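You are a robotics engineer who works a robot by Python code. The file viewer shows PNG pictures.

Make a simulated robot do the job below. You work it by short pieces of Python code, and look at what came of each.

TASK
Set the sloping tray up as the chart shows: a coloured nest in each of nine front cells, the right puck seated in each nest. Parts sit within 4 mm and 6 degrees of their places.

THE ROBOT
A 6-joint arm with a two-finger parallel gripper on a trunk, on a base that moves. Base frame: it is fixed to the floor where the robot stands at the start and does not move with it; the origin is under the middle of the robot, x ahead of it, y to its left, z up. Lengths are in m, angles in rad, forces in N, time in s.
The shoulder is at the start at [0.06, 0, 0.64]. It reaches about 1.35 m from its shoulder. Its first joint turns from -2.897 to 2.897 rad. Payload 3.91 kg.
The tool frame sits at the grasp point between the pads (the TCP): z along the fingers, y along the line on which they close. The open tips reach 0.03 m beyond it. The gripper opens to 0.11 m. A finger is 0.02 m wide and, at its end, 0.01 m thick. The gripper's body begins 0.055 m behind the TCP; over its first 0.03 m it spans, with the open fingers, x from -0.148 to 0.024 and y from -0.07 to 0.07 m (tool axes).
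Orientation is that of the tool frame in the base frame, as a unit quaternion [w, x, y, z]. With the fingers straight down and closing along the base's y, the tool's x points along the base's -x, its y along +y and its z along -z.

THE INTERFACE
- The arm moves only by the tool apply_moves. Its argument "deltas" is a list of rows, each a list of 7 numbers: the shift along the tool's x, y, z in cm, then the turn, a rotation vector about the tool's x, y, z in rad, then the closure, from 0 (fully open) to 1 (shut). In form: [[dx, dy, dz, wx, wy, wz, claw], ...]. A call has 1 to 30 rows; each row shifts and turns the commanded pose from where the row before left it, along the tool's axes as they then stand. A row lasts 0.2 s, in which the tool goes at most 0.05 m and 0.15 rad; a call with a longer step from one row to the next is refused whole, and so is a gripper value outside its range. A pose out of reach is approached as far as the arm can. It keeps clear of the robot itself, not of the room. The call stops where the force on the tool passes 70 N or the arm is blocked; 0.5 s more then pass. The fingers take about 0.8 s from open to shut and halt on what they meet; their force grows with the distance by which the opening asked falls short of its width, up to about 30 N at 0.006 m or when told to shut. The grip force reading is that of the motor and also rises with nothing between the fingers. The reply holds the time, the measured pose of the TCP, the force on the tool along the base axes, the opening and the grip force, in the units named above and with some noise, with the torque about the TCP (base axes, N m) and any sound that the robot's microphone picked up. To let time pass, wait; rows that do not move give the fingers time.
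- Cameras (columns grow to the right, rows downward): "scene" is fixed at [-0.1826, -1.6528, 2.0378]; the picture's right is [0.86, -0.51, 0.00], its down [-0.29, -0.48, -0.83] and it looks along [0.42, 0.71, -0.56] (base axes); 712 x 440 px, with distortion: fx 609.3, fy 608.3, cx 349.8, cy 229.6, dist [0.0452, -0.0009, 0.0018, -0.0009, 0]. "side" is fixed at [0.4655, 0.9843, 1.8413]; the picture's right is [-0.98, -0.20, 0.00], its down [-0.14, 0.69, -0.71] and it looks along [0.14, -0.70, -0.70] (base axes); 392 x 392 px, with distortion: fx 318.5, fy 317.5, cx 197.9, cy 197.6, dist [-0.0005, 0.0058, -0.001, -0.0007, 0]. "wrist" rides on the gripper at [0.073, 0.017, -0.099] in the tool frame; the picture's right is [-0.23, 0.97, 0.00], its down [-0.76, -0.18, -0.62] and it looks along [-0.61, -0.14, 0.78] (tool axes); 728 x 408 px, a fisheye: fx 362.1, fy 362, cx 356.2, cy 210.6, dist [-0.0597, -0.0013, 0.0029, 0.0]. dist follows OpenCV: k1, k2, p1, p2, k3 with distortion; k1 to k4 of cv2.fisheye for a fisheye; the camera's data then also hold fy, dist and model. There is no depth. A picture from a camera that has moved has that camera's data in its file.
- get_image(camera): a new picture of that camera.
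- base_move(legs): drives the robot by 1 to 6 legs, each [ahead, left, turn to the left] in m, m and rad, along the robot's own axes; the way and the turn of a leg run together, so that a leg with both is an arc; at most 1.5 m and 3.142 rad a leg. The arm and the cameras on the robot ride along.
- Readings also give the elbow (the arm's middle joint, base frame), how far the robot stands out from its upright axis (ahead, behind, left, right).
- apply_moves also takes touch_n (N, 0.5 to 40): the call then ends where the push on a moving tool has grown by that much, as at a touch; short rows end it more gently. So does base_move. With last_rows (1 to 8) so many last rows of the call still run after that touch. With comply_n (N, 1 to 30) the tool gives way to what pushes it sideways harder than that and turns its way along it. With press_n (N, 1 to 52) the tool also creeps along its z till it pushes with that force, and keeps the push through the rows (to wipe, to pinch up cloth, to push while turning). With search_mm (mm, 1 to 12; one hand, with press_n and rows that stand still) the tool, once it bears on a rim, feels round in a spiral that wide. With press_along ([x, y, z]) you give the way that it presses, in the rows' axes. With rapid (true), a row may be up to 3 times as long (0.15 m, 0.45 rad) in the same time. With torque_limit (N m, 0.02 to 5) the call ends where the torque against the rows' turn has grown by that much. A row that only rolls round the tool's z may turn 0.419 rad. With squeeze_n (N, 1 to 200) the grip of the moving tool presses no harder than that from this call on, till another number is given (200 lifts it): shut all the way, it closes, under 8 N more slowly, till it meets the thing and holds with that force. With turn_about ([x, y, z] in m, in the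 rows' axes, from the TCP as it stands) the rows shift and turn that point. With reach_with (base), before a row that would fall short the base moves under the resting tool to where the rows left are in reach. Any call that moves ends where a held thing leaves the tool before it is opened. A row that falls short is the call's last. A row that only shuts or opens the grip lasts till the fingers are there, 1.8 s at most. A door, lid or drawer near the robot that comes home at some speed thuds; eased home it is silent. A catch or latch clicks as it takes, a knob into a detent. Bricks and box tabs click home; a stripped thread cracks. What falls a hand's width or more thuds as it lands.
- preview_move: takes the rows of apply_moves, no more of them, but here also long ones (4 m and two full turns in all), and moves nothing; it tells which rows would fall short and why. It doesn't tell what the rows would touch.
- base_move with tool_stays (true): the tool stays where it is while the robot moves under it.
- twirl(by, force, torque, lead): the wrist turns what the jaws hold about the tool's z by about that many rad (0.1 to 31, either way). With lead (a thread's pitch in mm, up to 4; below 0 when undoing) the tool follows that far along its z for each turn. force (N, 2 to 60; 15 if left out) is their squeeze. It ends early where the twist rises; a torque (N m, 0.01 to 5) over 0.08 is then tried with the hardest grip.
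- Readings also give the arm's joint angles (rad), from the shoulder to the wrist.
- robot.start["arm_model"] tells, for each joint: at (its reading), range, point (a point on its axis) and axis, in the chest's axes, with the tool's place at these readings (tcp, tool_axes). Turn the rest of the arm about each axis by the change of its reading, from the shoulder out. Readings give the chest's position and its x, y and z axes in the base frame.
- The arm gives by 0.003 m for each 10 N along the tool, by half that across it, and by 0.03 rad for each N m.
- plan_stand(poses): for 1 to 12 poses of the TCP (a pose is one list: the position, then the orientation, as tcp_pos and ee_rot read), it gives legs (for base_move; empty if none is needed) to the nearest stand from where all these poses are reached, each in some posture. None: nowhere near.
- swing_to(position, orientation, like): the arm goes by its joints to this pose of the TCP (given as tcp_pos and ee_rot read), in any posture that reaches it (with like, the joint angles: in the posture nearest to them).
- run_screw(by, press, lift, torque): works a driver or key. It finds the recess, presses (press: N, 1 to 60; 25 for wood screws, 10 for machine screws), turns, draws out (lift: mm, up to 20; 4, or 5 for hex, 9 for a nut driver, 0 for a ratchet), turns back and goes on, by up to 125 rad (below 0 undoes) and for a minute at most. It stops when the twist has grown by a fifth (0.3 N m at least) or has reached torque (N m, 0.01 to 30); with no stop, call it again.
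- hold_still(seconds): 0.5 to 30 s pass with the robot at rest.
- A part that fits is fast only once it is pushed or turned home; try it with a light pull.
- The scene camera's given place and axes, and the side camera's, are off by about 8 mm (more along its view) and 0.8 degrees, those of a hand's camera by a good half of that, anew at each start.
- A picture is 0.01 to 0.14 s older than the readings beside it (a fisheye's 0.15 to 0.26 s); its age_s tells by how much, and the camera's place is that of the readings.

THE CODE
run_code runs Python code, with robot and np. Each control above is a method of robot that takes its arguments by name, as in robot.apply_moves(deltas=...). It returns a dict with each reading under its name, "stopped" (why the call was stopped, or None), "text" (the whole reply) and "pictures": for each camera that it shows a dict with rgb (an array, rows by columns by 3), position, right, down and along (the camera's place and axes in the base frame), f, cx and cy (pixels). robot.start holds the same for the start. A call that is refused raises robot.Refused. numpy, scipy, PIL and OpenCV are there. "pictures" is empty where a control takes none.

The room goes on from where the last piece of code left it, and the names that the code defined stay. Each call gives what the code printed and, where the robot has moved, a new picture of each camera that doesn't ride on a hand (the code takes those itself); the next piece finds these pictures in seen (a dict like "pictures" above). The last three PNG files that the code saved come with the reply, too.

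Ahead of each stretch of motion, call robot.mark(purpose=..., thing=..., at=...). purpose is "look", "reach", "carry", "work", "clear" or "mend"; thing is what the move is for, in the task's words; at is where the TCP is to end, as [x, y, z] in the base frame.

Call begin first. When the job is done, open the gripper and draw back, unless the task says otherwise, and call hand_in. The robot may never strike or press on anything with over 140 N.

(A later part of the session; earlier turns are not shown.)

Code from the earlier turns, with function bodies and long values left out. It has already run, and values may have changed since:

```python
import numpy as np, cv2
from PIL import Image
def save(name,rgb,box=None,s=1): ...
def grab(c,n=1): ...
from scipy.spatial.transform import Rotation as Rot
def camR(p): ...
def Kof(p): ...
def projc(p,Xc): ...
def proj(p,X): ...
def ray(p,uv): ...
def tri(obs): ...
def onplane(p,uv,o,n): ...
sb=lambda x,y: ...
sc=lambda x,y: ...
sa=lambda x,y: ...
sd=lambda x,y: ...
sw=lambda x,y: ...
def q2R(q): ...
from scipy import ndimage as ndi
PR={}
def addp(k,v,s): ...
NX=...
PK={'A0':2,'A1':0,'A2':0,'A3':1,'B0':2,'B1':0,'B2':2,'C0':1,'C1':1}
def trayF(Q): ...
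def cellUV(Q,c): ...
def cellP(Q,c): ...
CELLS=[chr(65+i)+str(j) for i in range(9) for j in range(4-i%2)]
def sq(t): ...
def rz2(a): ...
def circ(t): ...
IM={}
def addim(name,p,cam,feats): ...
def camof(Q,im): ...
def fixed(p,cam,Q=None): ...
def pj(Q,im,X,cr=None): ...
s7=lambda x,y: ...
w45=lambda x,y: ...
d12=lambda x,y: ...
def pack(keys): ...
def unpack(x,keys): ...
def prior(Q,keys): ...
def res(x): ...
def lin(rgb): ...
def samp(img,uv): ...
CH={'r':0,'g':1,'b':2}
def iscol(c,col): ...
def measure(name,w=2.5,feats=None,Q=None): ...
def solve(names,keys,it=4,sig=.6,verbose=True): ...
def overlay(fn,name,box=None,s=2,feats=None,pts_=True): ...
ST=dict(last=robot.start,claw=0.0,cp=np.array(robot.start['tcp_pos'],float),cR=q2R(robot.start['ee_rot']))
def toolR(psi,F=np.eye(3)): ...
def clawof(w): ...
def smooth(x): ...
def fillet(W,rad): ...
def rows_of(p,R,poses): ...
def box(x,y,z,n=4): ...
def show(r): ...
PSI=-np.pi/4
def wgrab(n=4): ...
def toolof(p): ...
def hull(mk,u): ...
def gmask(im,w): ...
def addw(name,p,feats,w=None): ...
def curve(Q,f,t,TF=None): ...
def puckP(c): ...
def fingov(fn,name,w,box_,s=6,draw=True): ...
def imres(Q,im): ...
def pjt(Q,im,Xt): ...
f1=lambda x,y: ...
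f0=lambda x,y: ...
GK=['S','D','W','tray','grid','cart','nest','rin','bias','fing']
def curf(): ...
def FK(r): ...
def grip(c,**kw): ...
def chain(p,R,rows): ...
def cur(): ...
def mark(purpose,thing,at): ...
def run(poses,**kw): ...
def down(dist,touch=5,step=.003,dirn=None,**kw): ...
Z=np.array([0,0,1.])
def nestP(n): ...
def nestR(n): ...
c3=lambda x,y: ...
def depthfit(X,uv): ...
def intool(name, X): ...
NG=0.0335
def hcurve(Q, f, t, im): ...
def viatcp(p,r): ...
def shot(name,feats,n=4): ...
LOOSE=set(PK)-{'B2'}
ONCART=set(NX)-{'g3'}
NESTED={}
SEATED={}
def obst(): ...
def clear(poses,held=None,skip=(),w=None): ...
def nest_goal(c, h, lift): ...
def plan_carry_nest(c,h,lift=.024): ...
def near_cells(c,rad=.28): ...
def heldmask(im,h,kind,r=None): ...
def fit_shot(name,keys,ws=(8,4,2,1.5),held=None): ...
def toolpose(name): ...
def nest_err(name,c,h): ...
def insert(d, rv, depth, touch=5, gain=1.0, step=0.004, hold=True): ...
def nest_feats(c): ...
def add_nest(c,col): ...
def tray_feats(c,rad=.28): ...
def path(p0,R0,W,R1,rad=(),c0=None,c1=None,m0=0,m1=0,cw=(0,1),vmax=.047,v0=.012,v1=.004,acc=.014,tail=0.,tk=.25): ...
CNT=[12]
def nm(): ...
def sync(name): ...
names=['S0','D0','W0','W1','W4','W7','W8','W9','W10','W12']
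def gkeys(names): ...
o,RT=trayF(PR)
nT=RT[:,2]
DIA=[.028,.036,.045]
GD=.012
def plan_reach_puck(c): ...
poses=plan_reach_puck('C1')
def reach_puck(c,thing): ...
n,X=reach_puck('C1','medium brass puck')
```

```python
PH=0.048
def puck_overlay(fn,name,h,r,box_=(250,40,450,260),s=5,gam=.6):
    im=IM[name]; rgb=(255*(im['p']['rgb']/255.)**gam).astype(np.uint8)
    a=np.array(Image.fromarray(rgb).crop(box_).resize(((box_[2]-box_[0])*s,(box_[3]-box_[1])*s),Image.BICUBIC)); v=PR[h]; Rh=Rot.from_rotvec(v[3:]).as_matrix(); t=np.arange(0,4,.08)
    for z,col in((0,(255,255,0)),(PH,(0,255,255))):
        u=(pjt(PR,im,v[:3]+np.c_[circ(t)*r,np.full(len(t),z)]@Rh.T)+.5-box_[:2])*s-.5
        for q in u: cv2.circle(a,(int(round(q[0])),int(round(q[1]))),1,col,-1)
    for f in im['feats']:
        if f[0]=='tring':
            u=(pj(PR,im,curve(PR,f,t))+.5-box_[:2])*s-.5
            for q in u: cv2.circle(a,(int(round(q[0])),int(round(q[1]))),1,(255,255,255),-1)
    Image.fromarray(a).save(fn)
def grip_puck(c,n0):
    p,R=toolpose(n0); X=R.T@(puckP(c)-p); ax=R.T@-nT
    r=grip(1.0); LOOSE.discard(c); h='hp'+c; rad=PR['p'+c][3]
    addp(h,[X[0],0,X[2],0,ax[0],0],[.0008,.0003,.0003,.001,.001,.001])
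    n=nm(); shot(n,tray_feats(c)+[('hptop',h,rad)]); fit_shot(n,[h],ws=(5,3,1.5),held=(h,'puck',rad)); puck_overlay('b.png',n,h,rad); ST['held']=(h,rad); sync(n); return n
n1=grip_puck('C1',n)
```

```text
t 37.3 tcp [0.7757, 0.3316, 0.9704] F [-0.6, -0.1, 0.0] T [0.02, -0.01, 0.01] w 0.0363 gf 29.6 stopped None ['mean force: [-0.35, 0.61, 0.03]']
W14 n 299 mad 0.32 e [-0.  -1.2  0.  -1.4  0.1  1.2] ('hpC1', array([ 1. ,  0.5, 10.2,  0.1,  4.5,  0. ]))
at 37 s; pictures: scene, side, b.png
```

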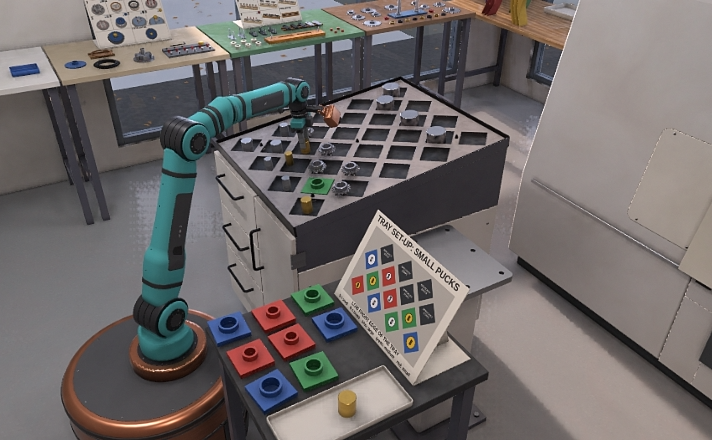

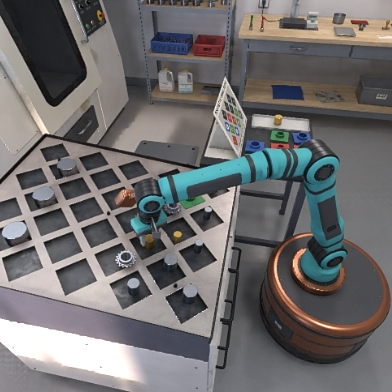

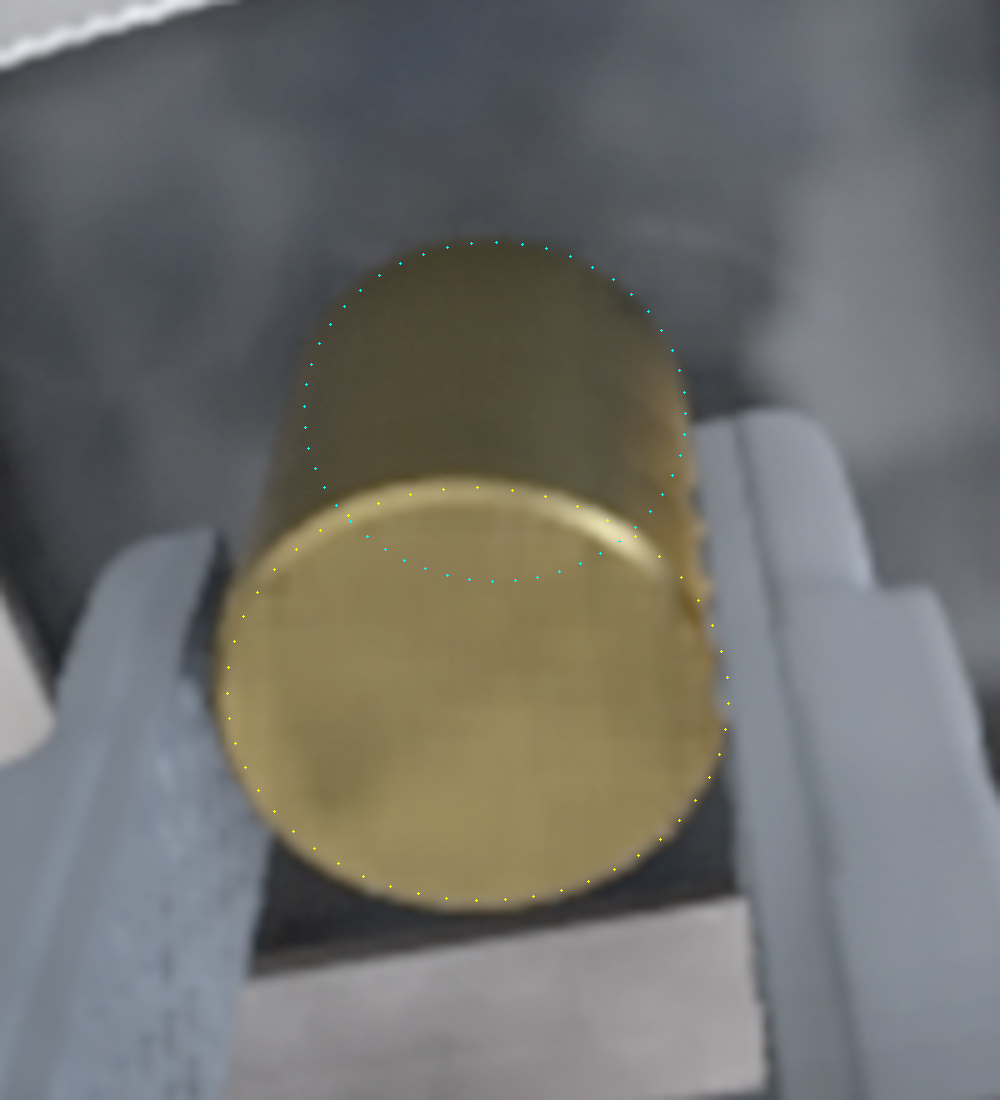

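```python
def ringP(c):
    o,R=trayF(PR); return o+R@(cellUV(PR,c)+np.r_[PR['n'+c][:2],PR['tz'][0]+PR['nest'][1]])
def puck_goal(c,h,lift):
    v=PR[h]; Rh=Rot.from_rotvec(v[3:]).as_matrix(); Rt=toolR(PSI,RT)@Rh.T
    return ringP(c)+nT*(lift+PH)-Rt@v[:3],Rt
def puck_err(name,c,h):
    p,R=toolpose(name); o,RT=trayF(PR); v=PR[h]; Rn=R@Rot.from_rotvec(v[3:]).as_matrix(); X=p+R@v[:3]+Rn[:,2]*PH; B=toolR(PSI,RT)
    d=B.T@(X-ringP(c)); rv=Rot.from_matrix(B.T@Rn).as_rotvec(); print('puck foot vs bore (tool axes) mm',np.round(d*1000,1),'mrad',np.round(rv*1000,1)); return d,rv
def plan_carry_puck(c,h,lift=.007):
    p0,R0=ST['cp'],ST['cR']; tgt,R1=puck_goal(c,h,lift); hh=lambda p:(p-o)@nT; H=.132
    return path(p0,R0,[p0+nT*(H-hh(p0)),tgt+nT*(H-hh(tgt)),tgt],R1,rad=[(.035,.05),(.05,.03)],m0=.04,m1=.04,vmax=.038,acc=.01,v0=.009,tail=.03,tk=.3,v1=.003)
def look_puck(c):
    h,rad=ST['held']; n=nm(); shot(n,tray_feats(c)+[('hptop',h,rad)])
    fit_shot(n,[h],ws=(7,4),held=(h,'puck',rad)); addp('n'+c,PR['n'+c],[.0007,.0007,.005]); fit_shot(n,[h,'n'+c],ws=(2,1.5),held=(h,'puck',rad))
    d,rv=puck_err(n,c,h); puck_overlay('b.png',n,h,rad); return n,d,rv
def carry_puck(c,thing):
    h,rad=ST['held']; poses=plan_carry_puck(c,h); print(clear(poses,'puck',skip=['n'+c],w=2*rad)); mark('carry',thing,puck_goal(c,h,-.026)[0])
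    run(poses+[poses[-1]]*2); return look_puck(c)
ST['held']=('hpC1',.01815); addp('hpC1',[.0011,0,.0103,0,.0045,0],[.0006,.00015,.0003,.001,.001,.001])
n,d,rv=carry_puck('B2','medium brass puck'); overlay('a.png',n,None,2)
```

```text
(17, [('sprC2', 32), ('teethD0', 34), ('screw', 40), ('teethC2', 44), ('teethC3', 46)])
t 41.9 tcp [0.6851, 0.0598, 1.0033] F [0.7, 0.5, -4.3] T [-0.03, -0.02, 0.01] w 0.0363 gf 29.9 stopped None ['mean force: [0.17, -0.14, -4.38]']
   off from aim mm [ 1.8 -0.5  4.2] mrad [-2.4  3.1 -5.1] rows 19 cam-tcp [ 1.3 -0.7  1.6]
W15 n 246 mad 0.26 e [ 0.5  0.7  0.3 -0.6 -0.7 -0.1] ('hpC1', array([ 1.3,  0. , 10.1,  0. ,  4.3,  0. ]))
W15 n 243 mad 0.25 e [ 1.   0.1  0.8 -0.8 -0.9 -0.1] ('hpC1', array([ 1.3, -0. , 10.1,  0. ,  4.4,  0. ])) ('nB2', array([-0.1,  0.8, -0.4]))
puck foot vs bore (tool axes) mm [ -1.   -0.3 -10.3] mrad [3.7 1.7 2.7]
at 42 s; pictures: scene, side, b.png, a.png
```

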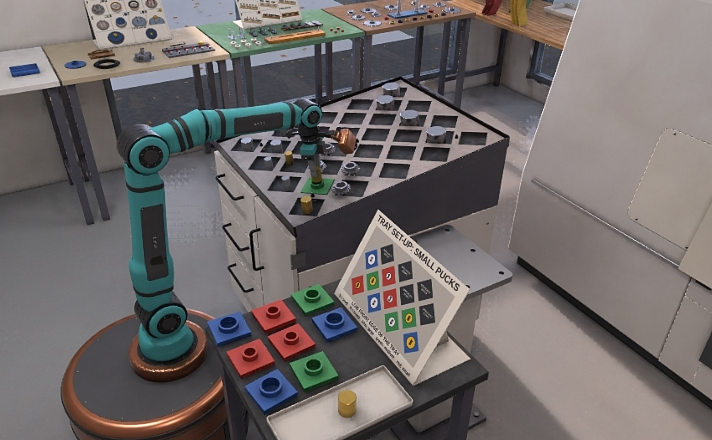

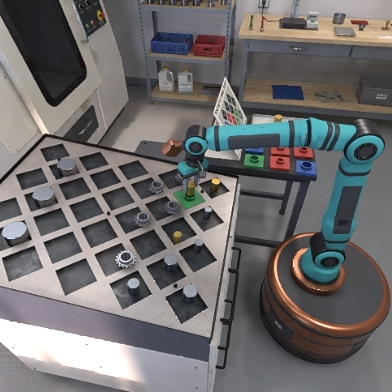

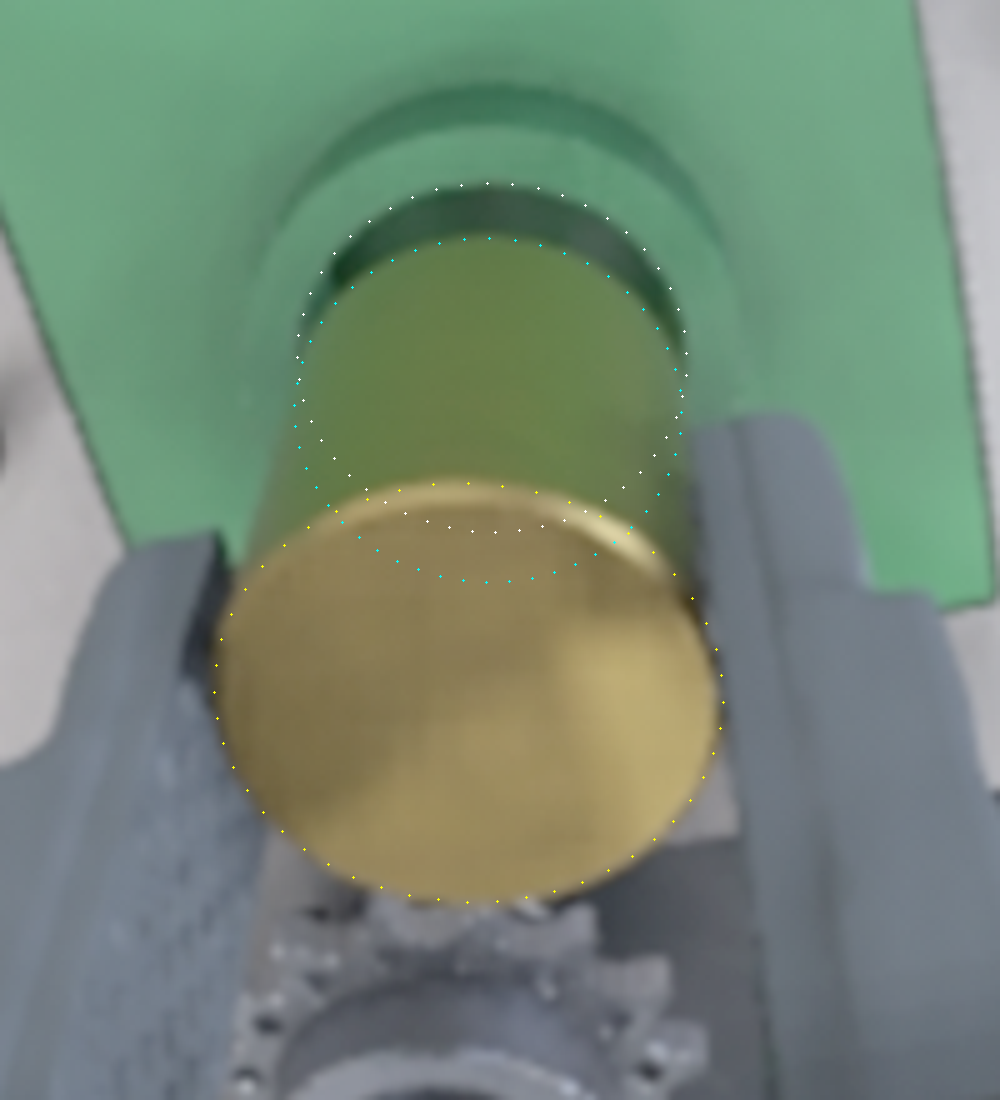

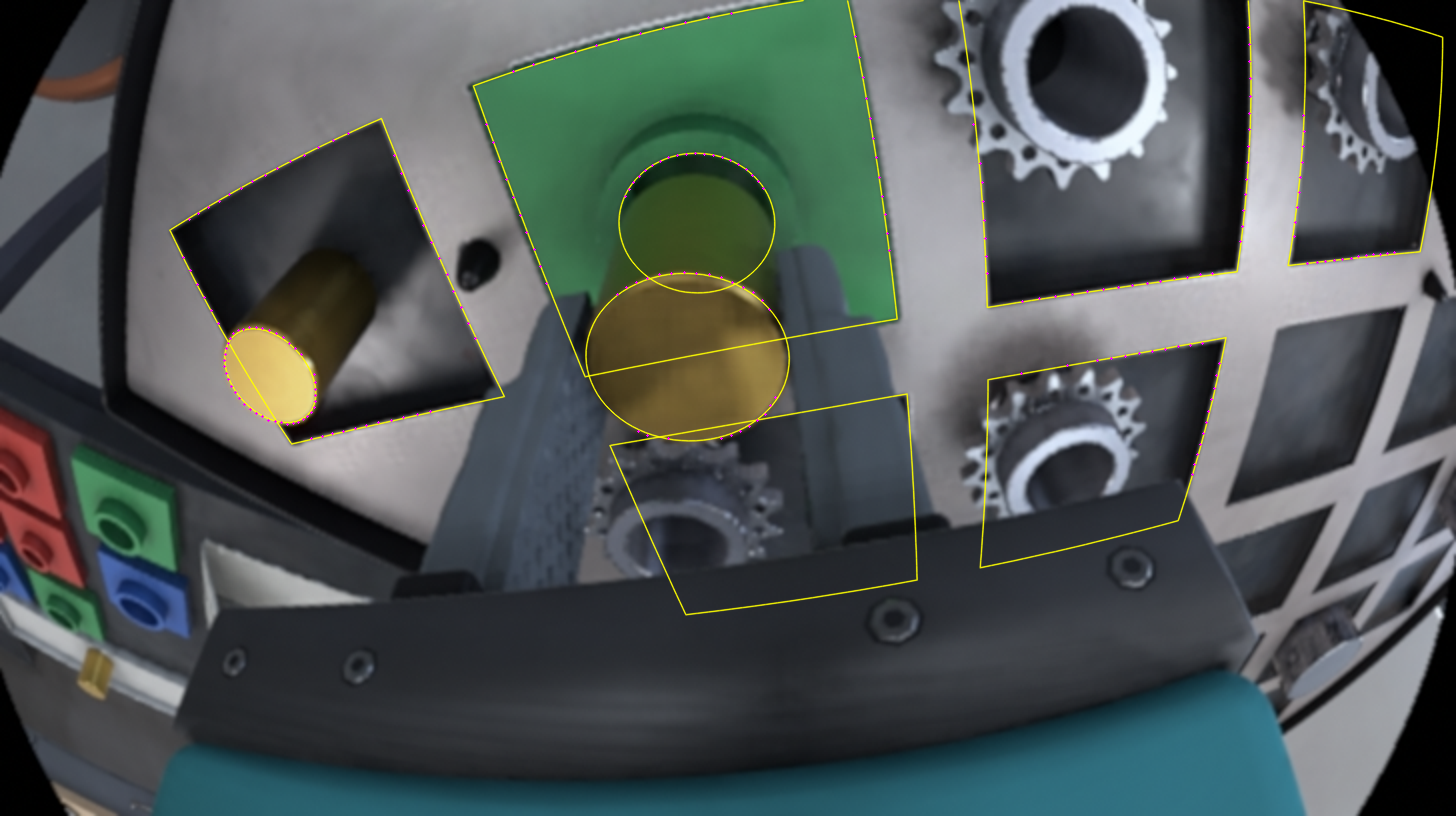

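```python
r=insert(d,np.zeros(3),.030,touch=6,step=.005,hold=False)
n,d,rv=look_puck('B2')
```

```text
t 44.7 tcp [0.6864, 0.0602, 0.9669] F [-0.5, -2.4, -1.5] T [-0.03, 0.0, 0.04] w 0.0363 gf 29.3 stopped stopped in row 10: the force on the tool changed by as much as was asked; the commanded pose now lies on the row's line, as far along as the tool got []
   off from aim mm [-0.9 -1.   3.8] mrad [-3.6  2.3 -2.8] rows 10 cam-tcp [0.3 1.2 1.6]
W16 n 224 mad 0.21 e [ 1.  -1.3 -0.7  0.2  0.5 -0.1] ('hpC1', array([ 1.3, -0.1, 10.1,  0.1,  4.4,  0. ]))
W16 n 219 mad 0.18 e [ 0.9 -1.3 -0.8  0.2  0.6 -0.1] ('hpC1', array([ 1.3, -0.1, 10.1,  0.1,  4.4,  0. ])) ('nB2', array([-0.1,  0.8, -1.8]))
puck foot vs bore (tool axes) mm [ 1.1  0.4 26.2] mrad [ 3. -0.  3.]
at 45 s; pictures: scene, side, b.png
```

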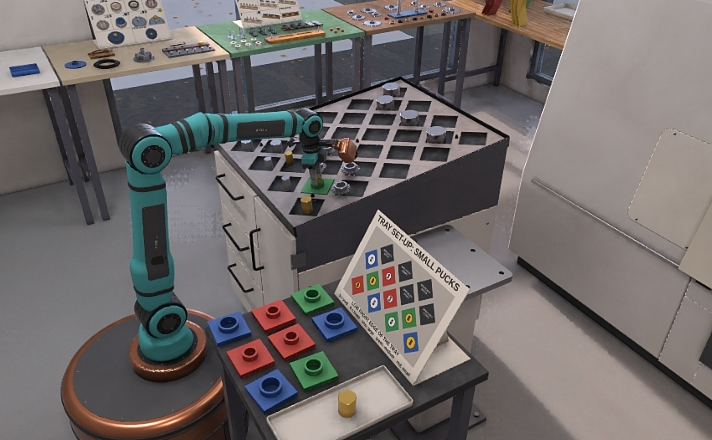

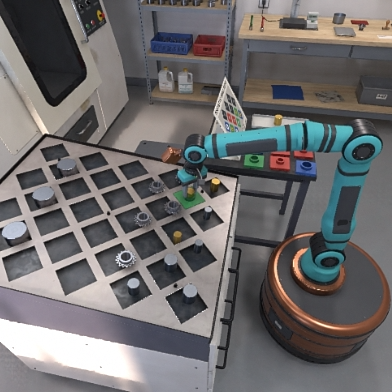

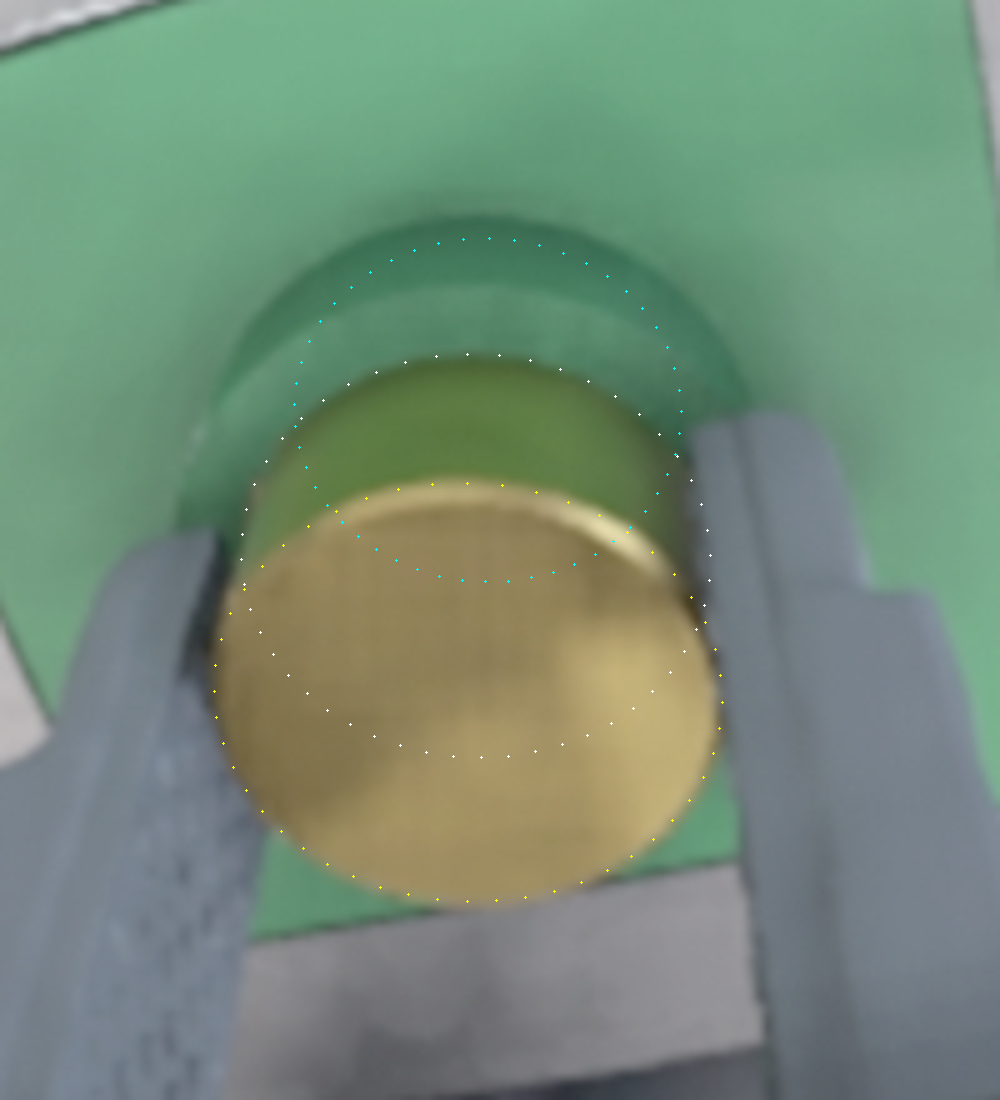

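```python
def release_puck(c,thing):
    h,rad=ST['held']; mark('clear',thing,ST['cp']+nT*.06); r=grip(clawof(2*rad+.018)); SEATED[c]=rad
    key='s'+c; addp(key,[0,0,.0405,rad],[.002,.002,.003,.0003]); PK[key]=0
    n=nm(); shot(n,tray_feats(c)+[('stop',c)]); fit_shot(n,[key,'n'+c],ws=(5,3,1.5)); sync(n); return n
_curve2=curve
def curve(Q,f,t,TF=None):
    if f[0]=='stop':
        o,R=TF or trayF(Q); v=Q['s'+f[1]]; return o+(np.c_[circ(t)*v[3]+v[:2],np.full(len(t),v[2])]+cellUV(Q,f[1]))@R.T
    return _curve2(Q,f,t,TF)
import inspect
def measure(name,w=2.5,feats=None,Q=None):
    Q=Q or PR; im=IM[name]; img=im['p']['rgb'].astype(np.float32); Hh,Ww=img.shape[:2]; obs=[]; cr=camof(Q,im)
    g=im.get('g',1.0 if im['cam']=='W' else .7)
    for f in (im['feats'] if feats is None else feats):
        k=f[0]; sqr=k in('cell','plate','tplate','hplate')
        cv=(lambda tt:curve(Q,f,tt)) if k[0]!='h' else (lambda tt:hcurve(Q,f,tt,im))
        u=pj(Q,im,cv(np.arange(0,4,.25)),cr); L=np.linalg.norm(np.diff(u,axis=0),axis=1).sum()
        n=int(np.clip(L/4/3,4,14))
        t=(np.arange(4)[:,None]+np.linspace(.12,.88,n)).ravel() if sqr else np.arange(4*n)/n
        X=cv(t); u=pj(Q,im,X,cr); tg=pj(Q,im,cv(t+.01),cr)-u; tg/=np.linalg.norm(tg,axis=1)[:,None]
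        nr=np.c_[tg[:,1],-tg[:,0]]; nr*=np.sign(((u-u.mean(0))*nr).sum(1))[:,None]
        s=np.arange(-w-3,w+3.01,.25)
        pr=np.mean([samp(img,u[:,None]+nr[:,None]*s[None,:,None]+tg[:,None]*a) for a in(-1,0,1)],0)
        col=f[2] if len(f)>2 else f[1][0]; G=lambda v:ndi.gaussian_filter1d(v,g*4,axis=1,order=1)*4
        if k=='cell': d=G(pr.mean(-1))
        elif k in('ptop','hptop','stop'): d=np.sqrt((G(pr)**2).mean(-1))
        elif k in('plate','tplate','hplate'): d=-G(pr[...,CH[col]]-(0 if k=='plate' else .8)*np.delete(pr,CH[col],-1).mean(-1))
        else: d=G(pr[...,CH[col]])
        dd=np.where(np.abs(s)<=w+1e-6,d,-1e9); j=dd.argmax(1); I=np.arange(len(t))
        a,b,c=d[I,j-1],d[I,j],d[I,j+1]; ok=(b>=a)&(b>=c)&(b>im.get('thr',3.5))
        off=s[j]+.25*.5*(a-c)/np.minimum(a-2*b+c,-1e-6)
        ci=pr[I,np.maximum(j-9,0)]; co=pr[I,np.minimum(j+9,len(s)-1)]
        if k=='cell': ok&=(co.mean(1)>1.35*ci.mean(1))&(co[:,0]>co[:,2]*.85)&(co[:,2]>co[:,0]*.75)&(co.mean(1)>70)&(ci[:,2]>.75*ci[:,0])
        elif k in('plate','tplate','hplate'): ok&=iscol(ci,col)
        elif k in('ring','tring','hring'): ok&=iscol(co,col)
        m=u+nr*off[:,None]
        ok&=(u[:,0]>5)&(u[:,0]<Ww-6)&(u[:,1]>5)&(u[:,1]<Hh-6)&(((X-cr[0])@cr[1])[:,2]>0.02)
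        if 'mask' in im: ok&=~im['mask'][np.clip(u[:,1].astype(int),0,Hh-1),np.clip(u[:,0].astype(int),0,Ww-1)]
        if ok.sum()>=3: obs.append((f,t[ok],m[ok],nr[ok]))
    im['obs']=obs
n=release_puck('B2','medium brass puck'); del PK['sB2']; overlay('a.png',n,None,2)
COD={'r':.041,'g':.049,'b':.058}
def plan_reach_nest(k,hov=.062):
    p0,R0=ST['cp'],ST['cR']; tgt=nestP(k)+Z*hov; hh=(p0-o)@nT
    mid=np.array([min(max(tgt[0]+.12,.40),.44),-.22,1.0])
    return path(p0,R0,[p0+nT*(.115-hh),mid,tgt+Z*.05,tgt],nestR(k),rad=[(.035,.08),(.2,.2),(.1,.04)],c1=clawof(COD[k[0]]+.022),cw=(.2,.7),m0=.06,m1=.08,acc=.012,tail=.015,tk=.35)
poses=plan_reach_nest('r1'); print(clear(poses,skip=['sB2'])); print(robot.preview_move(deltas=rows_of(ST['cp'],ST['cR'],poses))['text'])
```

```text
t 45.2 tcp [0.6881, 0.0607, 0.9662] F [0.3, 0.1, 1.4] T [0.02, -0.01, -0.01] w 0.0543 gf 0.0 stopped None ['mean force: [-0.26, -0.34, -0.95]']
W17 n 245 mad 0.24 e [ 0.3  0.5 -0.7 -0.8  0.7  0.4] ('sB2', array([-0.5,  1.4, 39.9, 18.3])) ('nB2', array([-0.1,  0.9, -2.2]))
(23, [('nB2', 7), ('r1', 14), ('teethC2', 24), ('screw', 24), ('r1pl', 32)])
every row is in reach
at 45 s; pictures: scene, side, a.png
```

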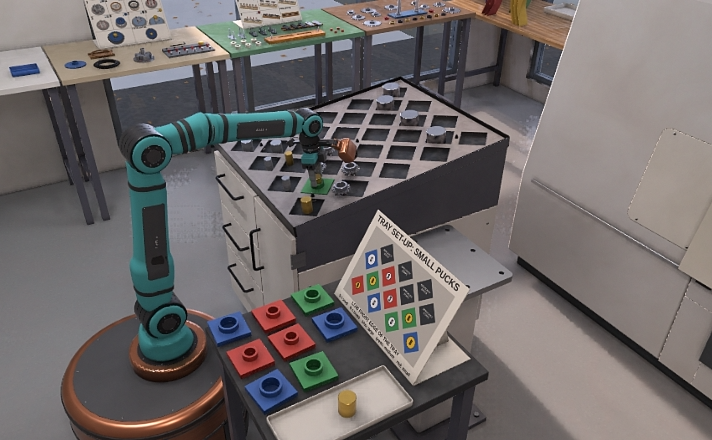

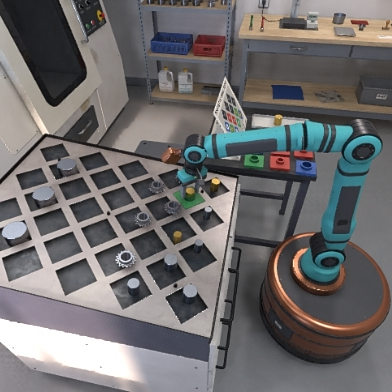

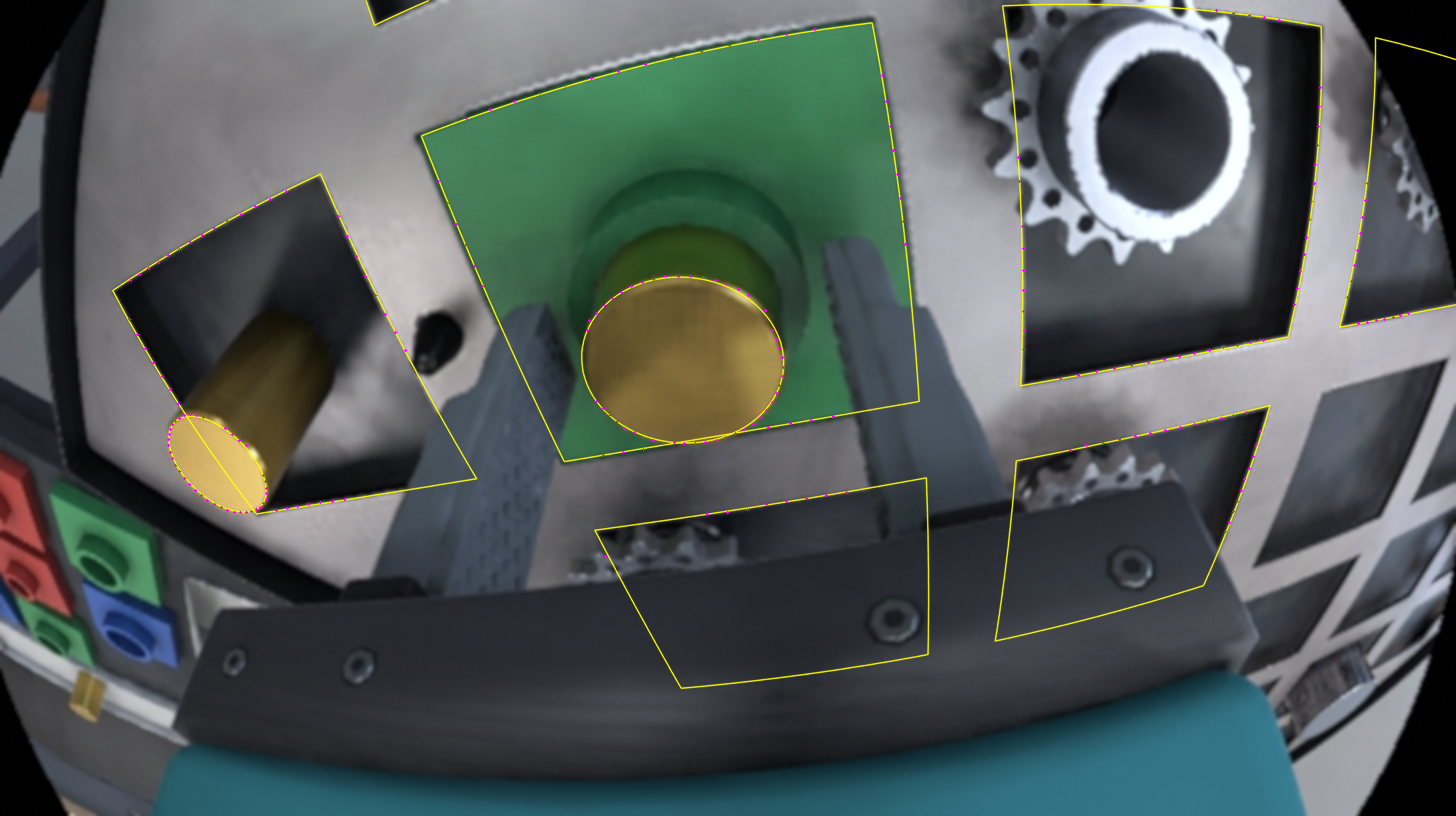

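```python
def sync(name,g=.4):
    p,R=toolpose(name); ST['cp']=p; ST['off']=np.zeros(3); e=Rot.from_matrix(R@ST['cR'].T).as_rotvec(); ST['cR']=Rot.from_rotvec(g*e).as_matrix()@ST['cR']; print('   sync mrad',np.round(e*1000,1))
sync(n,.8)
def runlong(poses,nh=2):
    P=poses+[poses[-1]]*nh
    if len(P)>30: print('split',len(P)); k=min(30,len(poses)-3); run(P[:k]); P=P[k:]
    return run(P)
def cart_feats(k): return [(a,m) for m in ONCART if np.linalg.norm(PR[m][:2]-PR[k][:2])<.3 for a in('plate','ring')]
def reach_nest(k,thing):
    poses=plan_reach_nest(k); c=clear(poses,skip=['s'+a for a in SEATED]); print(c); assert c[1][0][1]>=4
    pv=robot.preview_move(deltas=rows_of(ST['cp'],ST['cR'],poses)[:30])['text']; assert 'every row is in reach' in pv,pv
    mark('reach',thing,nestP(k)+Z*NG); runlong(poses)
    n=nm(); shot(n,cart_feats(k)); fit_shot(n,[],ws=(9,5)); addp(k,PR[k],[.001,.001,.015]); fit_shot(n,[k],ws=(3,1.5))
    p,R=toolpose(n); print('nest in tool mm',np.round(R.T@(nestP(k)-p)*1000,1),'tool-aim',np.round((p-ST['cp'])*1000,1),'mrad',np.round(Rot.from_matrix(R@nestR(k).T).as_rotvec()*1000,1)); overlay('a.png',n,None,2); return n
n=reach_nest('r1','red nest')
```

```text
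sync mrad [-3.1  3.9 -3.2]
(23, [('nB2', 7), ('r1', 14), ('teethC2', 24), ('screw', 24), ('r1pl', 32)])
t 50.8 tcp [0.1908, -0.5083, 0.8773] F [0.0, -0.3, 0.0] T [-0.01, 0.02, -0.03] w 0.0622 gf 0.1 stopped None ['mean force: [-0.01, -0.08, -0.17]']
   off from aim mm [ 2.2 -2.8 -0.6] mrad [ 3.7 -3.3  4.7] rows 25 cam-tcp [0.3 0.8 2. ]
W18 n 237 mad 0.49 e [-0.9 -0.6 -1.6 -0.6 -1.3 -1.1]
W18 n 235 mad 0.54 e [-0.7 -0.6 -1.4 -0.4 -1.5 -1.3] ('r1', array([ 188.9, -505.5,   18.8]))
nest in tool mm [ 3.9 -2.  59.2] tool-aim [ 2.2 -4.2 -2.8] mrad [ 3.2 -4.4  1.4]
at 51 s; pictures: scene, side, a.png
```

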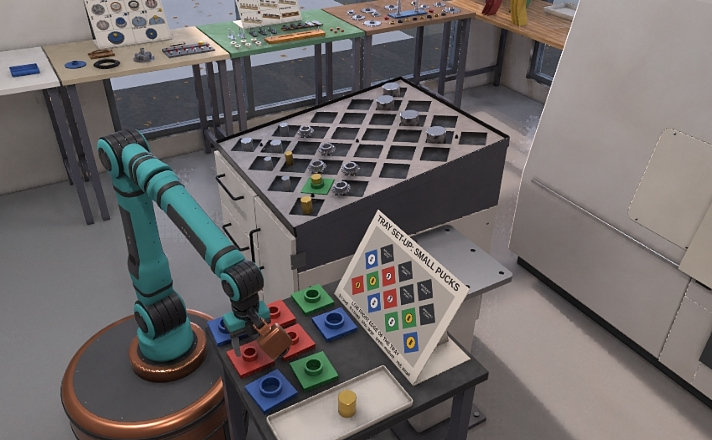

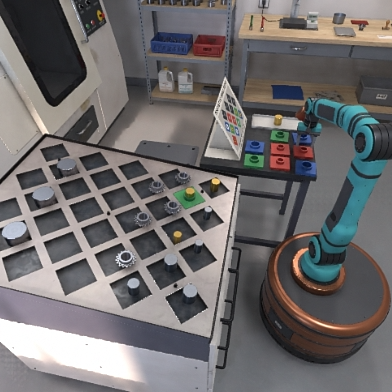

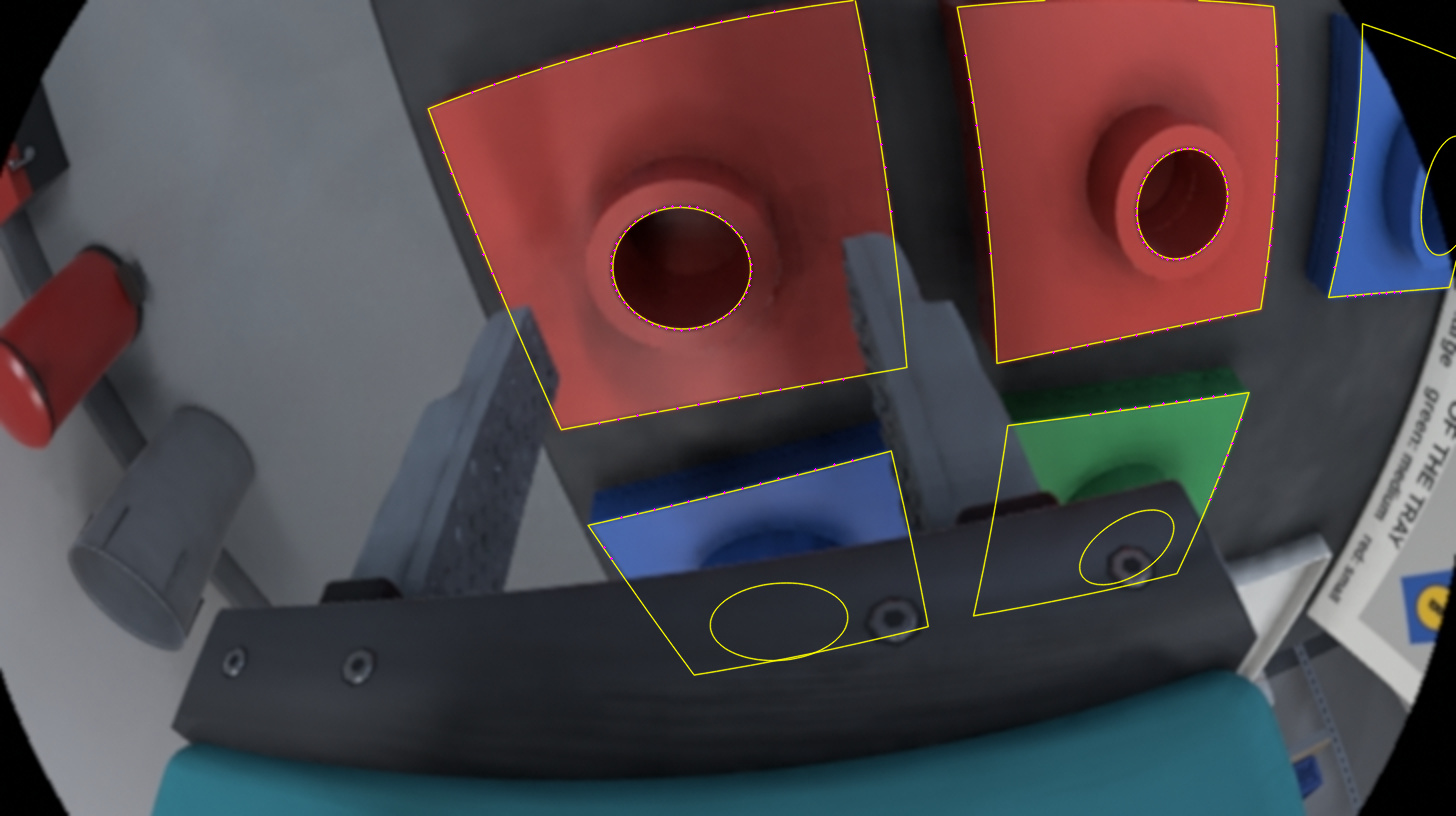

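```python
def sync(name,g=.25):
    p,R=toolpose(name); ST['cp']=p; ST['off']=np.zeros(3); e=Rot.from_matrix(R@ST['cR'].T).as_rotvec(); ST['cR']=Rot.from_rotvec(g*e).as_matrix()@ST['cR']; print('   sync mrad',np.round(e*1000,1))
names+= [n]; 
for w in(2,1.5):
    measure(n,w); solve(names,gkeys(names),2)
for k in ['W','cart','nest','rin','r1','e'+n]: print(k,PR[k])
def grip_nest(k,n0,gain=.8):
    p,R=toolpose(n0); err=p-ST['cp']; ST['cp']=ST['cp']+err*[gain,gain,1]
    e=Rot.from_matrix(R@ST['cR'].T).as_rotvec(); ST['cR']=Rot.from_rotvec(.4*e).as_matrix()@ST['cR']
    tgt=nestP(k)+Z*(NG+.0005)
    poses=path(ST['cp'],ST['cR'],[tgt+Z*.012,tgt],nestR(k),rad=[(.012,.008)],m1=.008,vmax=.014,v0=.008,v1=.004,acc=.008)
    r=run(poses+[poses[-1],(poses[-1][0],poses[-1][1],1.0)])
    ONCART.discard(k); h='h'+k; addp(h,[0,0,.0335,0,0,0],[.004,.0003,.004,.003,.01,.03])
    n=nm(); shot(n,cart_feats(k)+[('hplate',h,k[0]),('hring',h,k[0])]); 
    fit_shot(n,[h],ws=(7,7,4,2,1.5),held=(h,'nest')); sync(n); ST['held']=(h,k[0]); overlay('a.png',n,None,2); return n
n=grip_nest('r1',n)
```

```text
S0 1218 mad px 0.14; D0 1142 mad px 0.14; W0 484 mad px 0.14; W1 532 mad px 0.19; W4 170 mad px 0.22; W7 271 mad px 0.14; W8 260 mad px 0.12; W9 211 mad px 0.19; W10 211 mad px 0.2; W12 234 mad px 0.2; W18 235 mad px 0.12; 
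S0 1218 mad px 0.14; D0 1142 mad px 0.14; W0 484 mad px 0.14; W1 532 mad px 0.19; W4 170 mad px 0.22; W7 271 mad px 0.15; W8 260 mad px 0.12; W9 211 mad px 0.19; W10 211 mad px 0.2; W12 234 mad px 0.2; W18 235 mad px 0.13; 
W [-0.013  -0.0085 -0.0043  0.0052 -0.0012  0.0033]
cart [0.8158]
nest [0.0487 0.0172]
rin [0.0152 0.0192 0.0229]
r1 [ 0.1887 -0.5053  0.017 ]
eW18 [-0.0008 -0.0003 -0.0016 -0.0004 -0.0009 -0.0008]
t 52.7 tcp [0.1877, -0.5065, 0.8483] F [-0.3, 1.2, 0.5] T [-0.06, 0.01, -0.02] w 0.0413 gf 30.3 stopped None ['mean force: [0.0, -0.04, 0.38]']
   off from aim mm [-1.  -1.2 -1.5] mrad [ 2.3 -3.2  4.6] rows 5 cam-tcp [ 0.4  0.9 -0.1]
W19 n 205 mad 0.13 e [ 1.2  1.  -1.  -0.4 -0.4  0.5] ('hr1', array([ 0.8, -0.2, 32.6,  1.2, -3.1,  1.3]))
   sync mrad [ 4.5 -2.7  4.1]
at 53 s; pictures: scene, side, a.png
```

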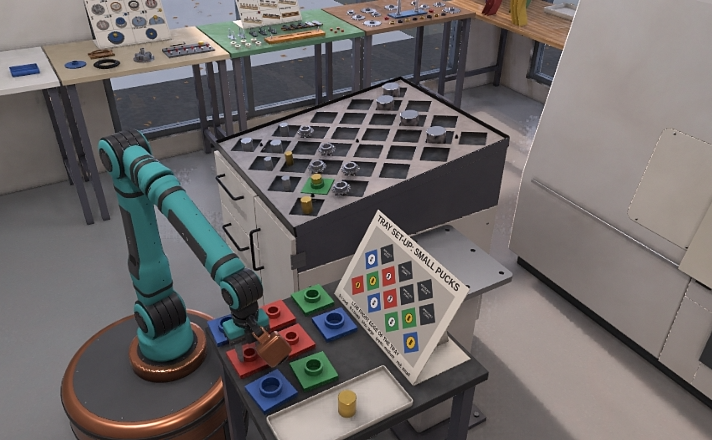

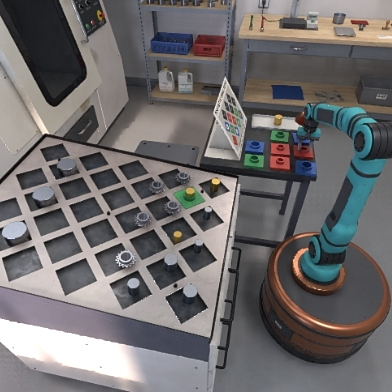

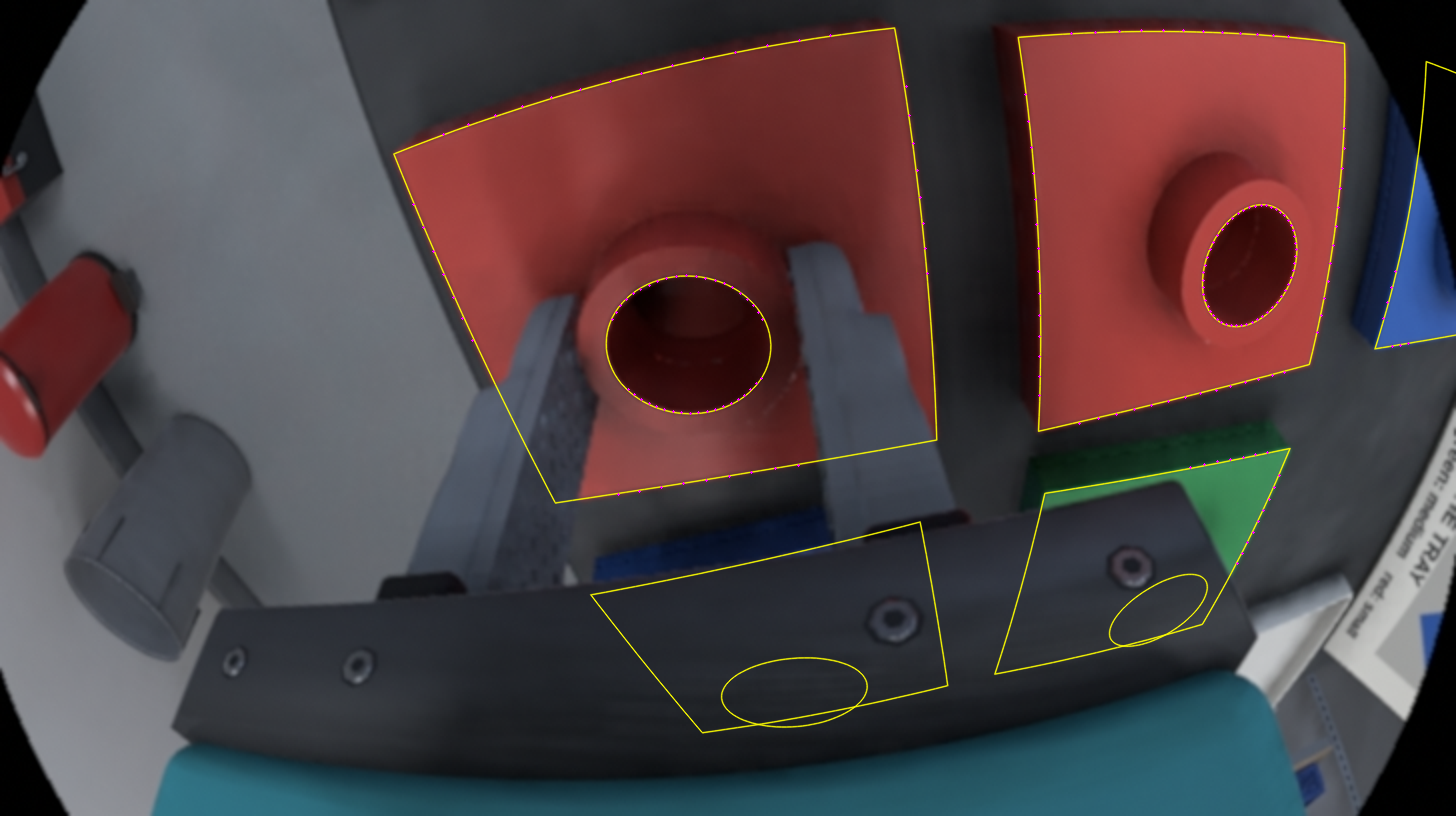

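```python
def plan_carry_nest(c,h,lift=.007):
    p0,R0=ST['cp'],ST['cR']; tgt,R1=nest_goal(c,h,lift); top=tgt+nT*(.088-lift)
    mid=np.array([min(max(p0[0]+.2,.42),.45),-.22,1.03])
    return path(p0,R0,[p0+Z*.11,mid,top,tgt],R1,rad=[(.06,.12),(.2,.2),(.07,.045)],m0=.14,m1=.09,v1=.003,acc=.013,tail=.028,tk=.35)
def look_nest(c):
    h,col=ST['held']; addp(h,PR[h],[.001,.0003,.001,.003,.02,.01]); n=nm(); shot(n,tray_feats(c)+[('hplate',h,col),('hring',h,col)])
    fit_shot(n,[h],ws=(9,6,3,1.5),held=(h,'nest')); d,rv=nest_err(n,c,h); overlay('a.png',n,None,2); return n,d,rv
def carry_nest(c,thing):
    h,col=ST['held']; poses=plan_carry_nest(c,h); cl=clear(poses,'nest',w=COD[col]); print(cl); assert cl[1][0][1]>=6
    pv=robot.preview_move(deltas=rows_of(ST['cp'],ST['cR'],poses)[:30])['text']; assert 'every row is in reach' in pv,pv
    mark('carry',thing,nest_goal(c,h,-.013)[0]); runlong(poses); return look_nest(c)
poses=plan_carry_nest('C1','hr1'); print(clear(poses,'nest',w=.041))
```

```text
(31, [('teethD0', 10), ('teethD1', 13), ('r3pl', 13), ('b2pl', 21), ('sprD0', 24)])
at 53 s; pictures: none, as the robot has not moved
```

```python
n,d,rv=carry_nest('C1','red nest')
```

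```text
(31, [('teethD0', 10), ('teethD1', 13), ('r3pl', 13), ('b2pl', 21), ('sprD0', 24)])
split 33
t 59.5 tcp [0.7756, 0.334, 0.9989] F [-0.4, 0.6, -2.0] T [0.02, 0.01, -0.03] w 0.0413 gf 29.8 stopped None []
   off from aim mm [0.  1.5 2.6] mrad [-0.6  0.9 -4.6] rows 28 cam-tcp [-0.8 -0.3  0.1]
t 60.6 tcp [0.7783, 0.3351, 0.9821] F [0.2, -0.1, -2.6] T [-0.01, 0.03, 0.0] w 0.0413 gf 30.0 stopped None ['mean force: [-0.17, -0.04, -2.42]']
   off from aim mm [0.8 2.6 1.5] mrad [-0.6  1.  -4.2] rows 5 cam-tcp [ 0.5 -0.6  0.9]
W20 n 328 mad 0.23 e [-0.7 -0.1  0.7  0.  -0.3  0.8] ('hr1', array([ 0.6, -0.1, 32.9,  1. , -4.6,  1.3]))
nest underside vs cell (tool axes) mm [ 0.8  2.1 -8.5] mrad [ 1.7 -1.9  2.8]
at 61 s; pictures: scene, side, a.png
```

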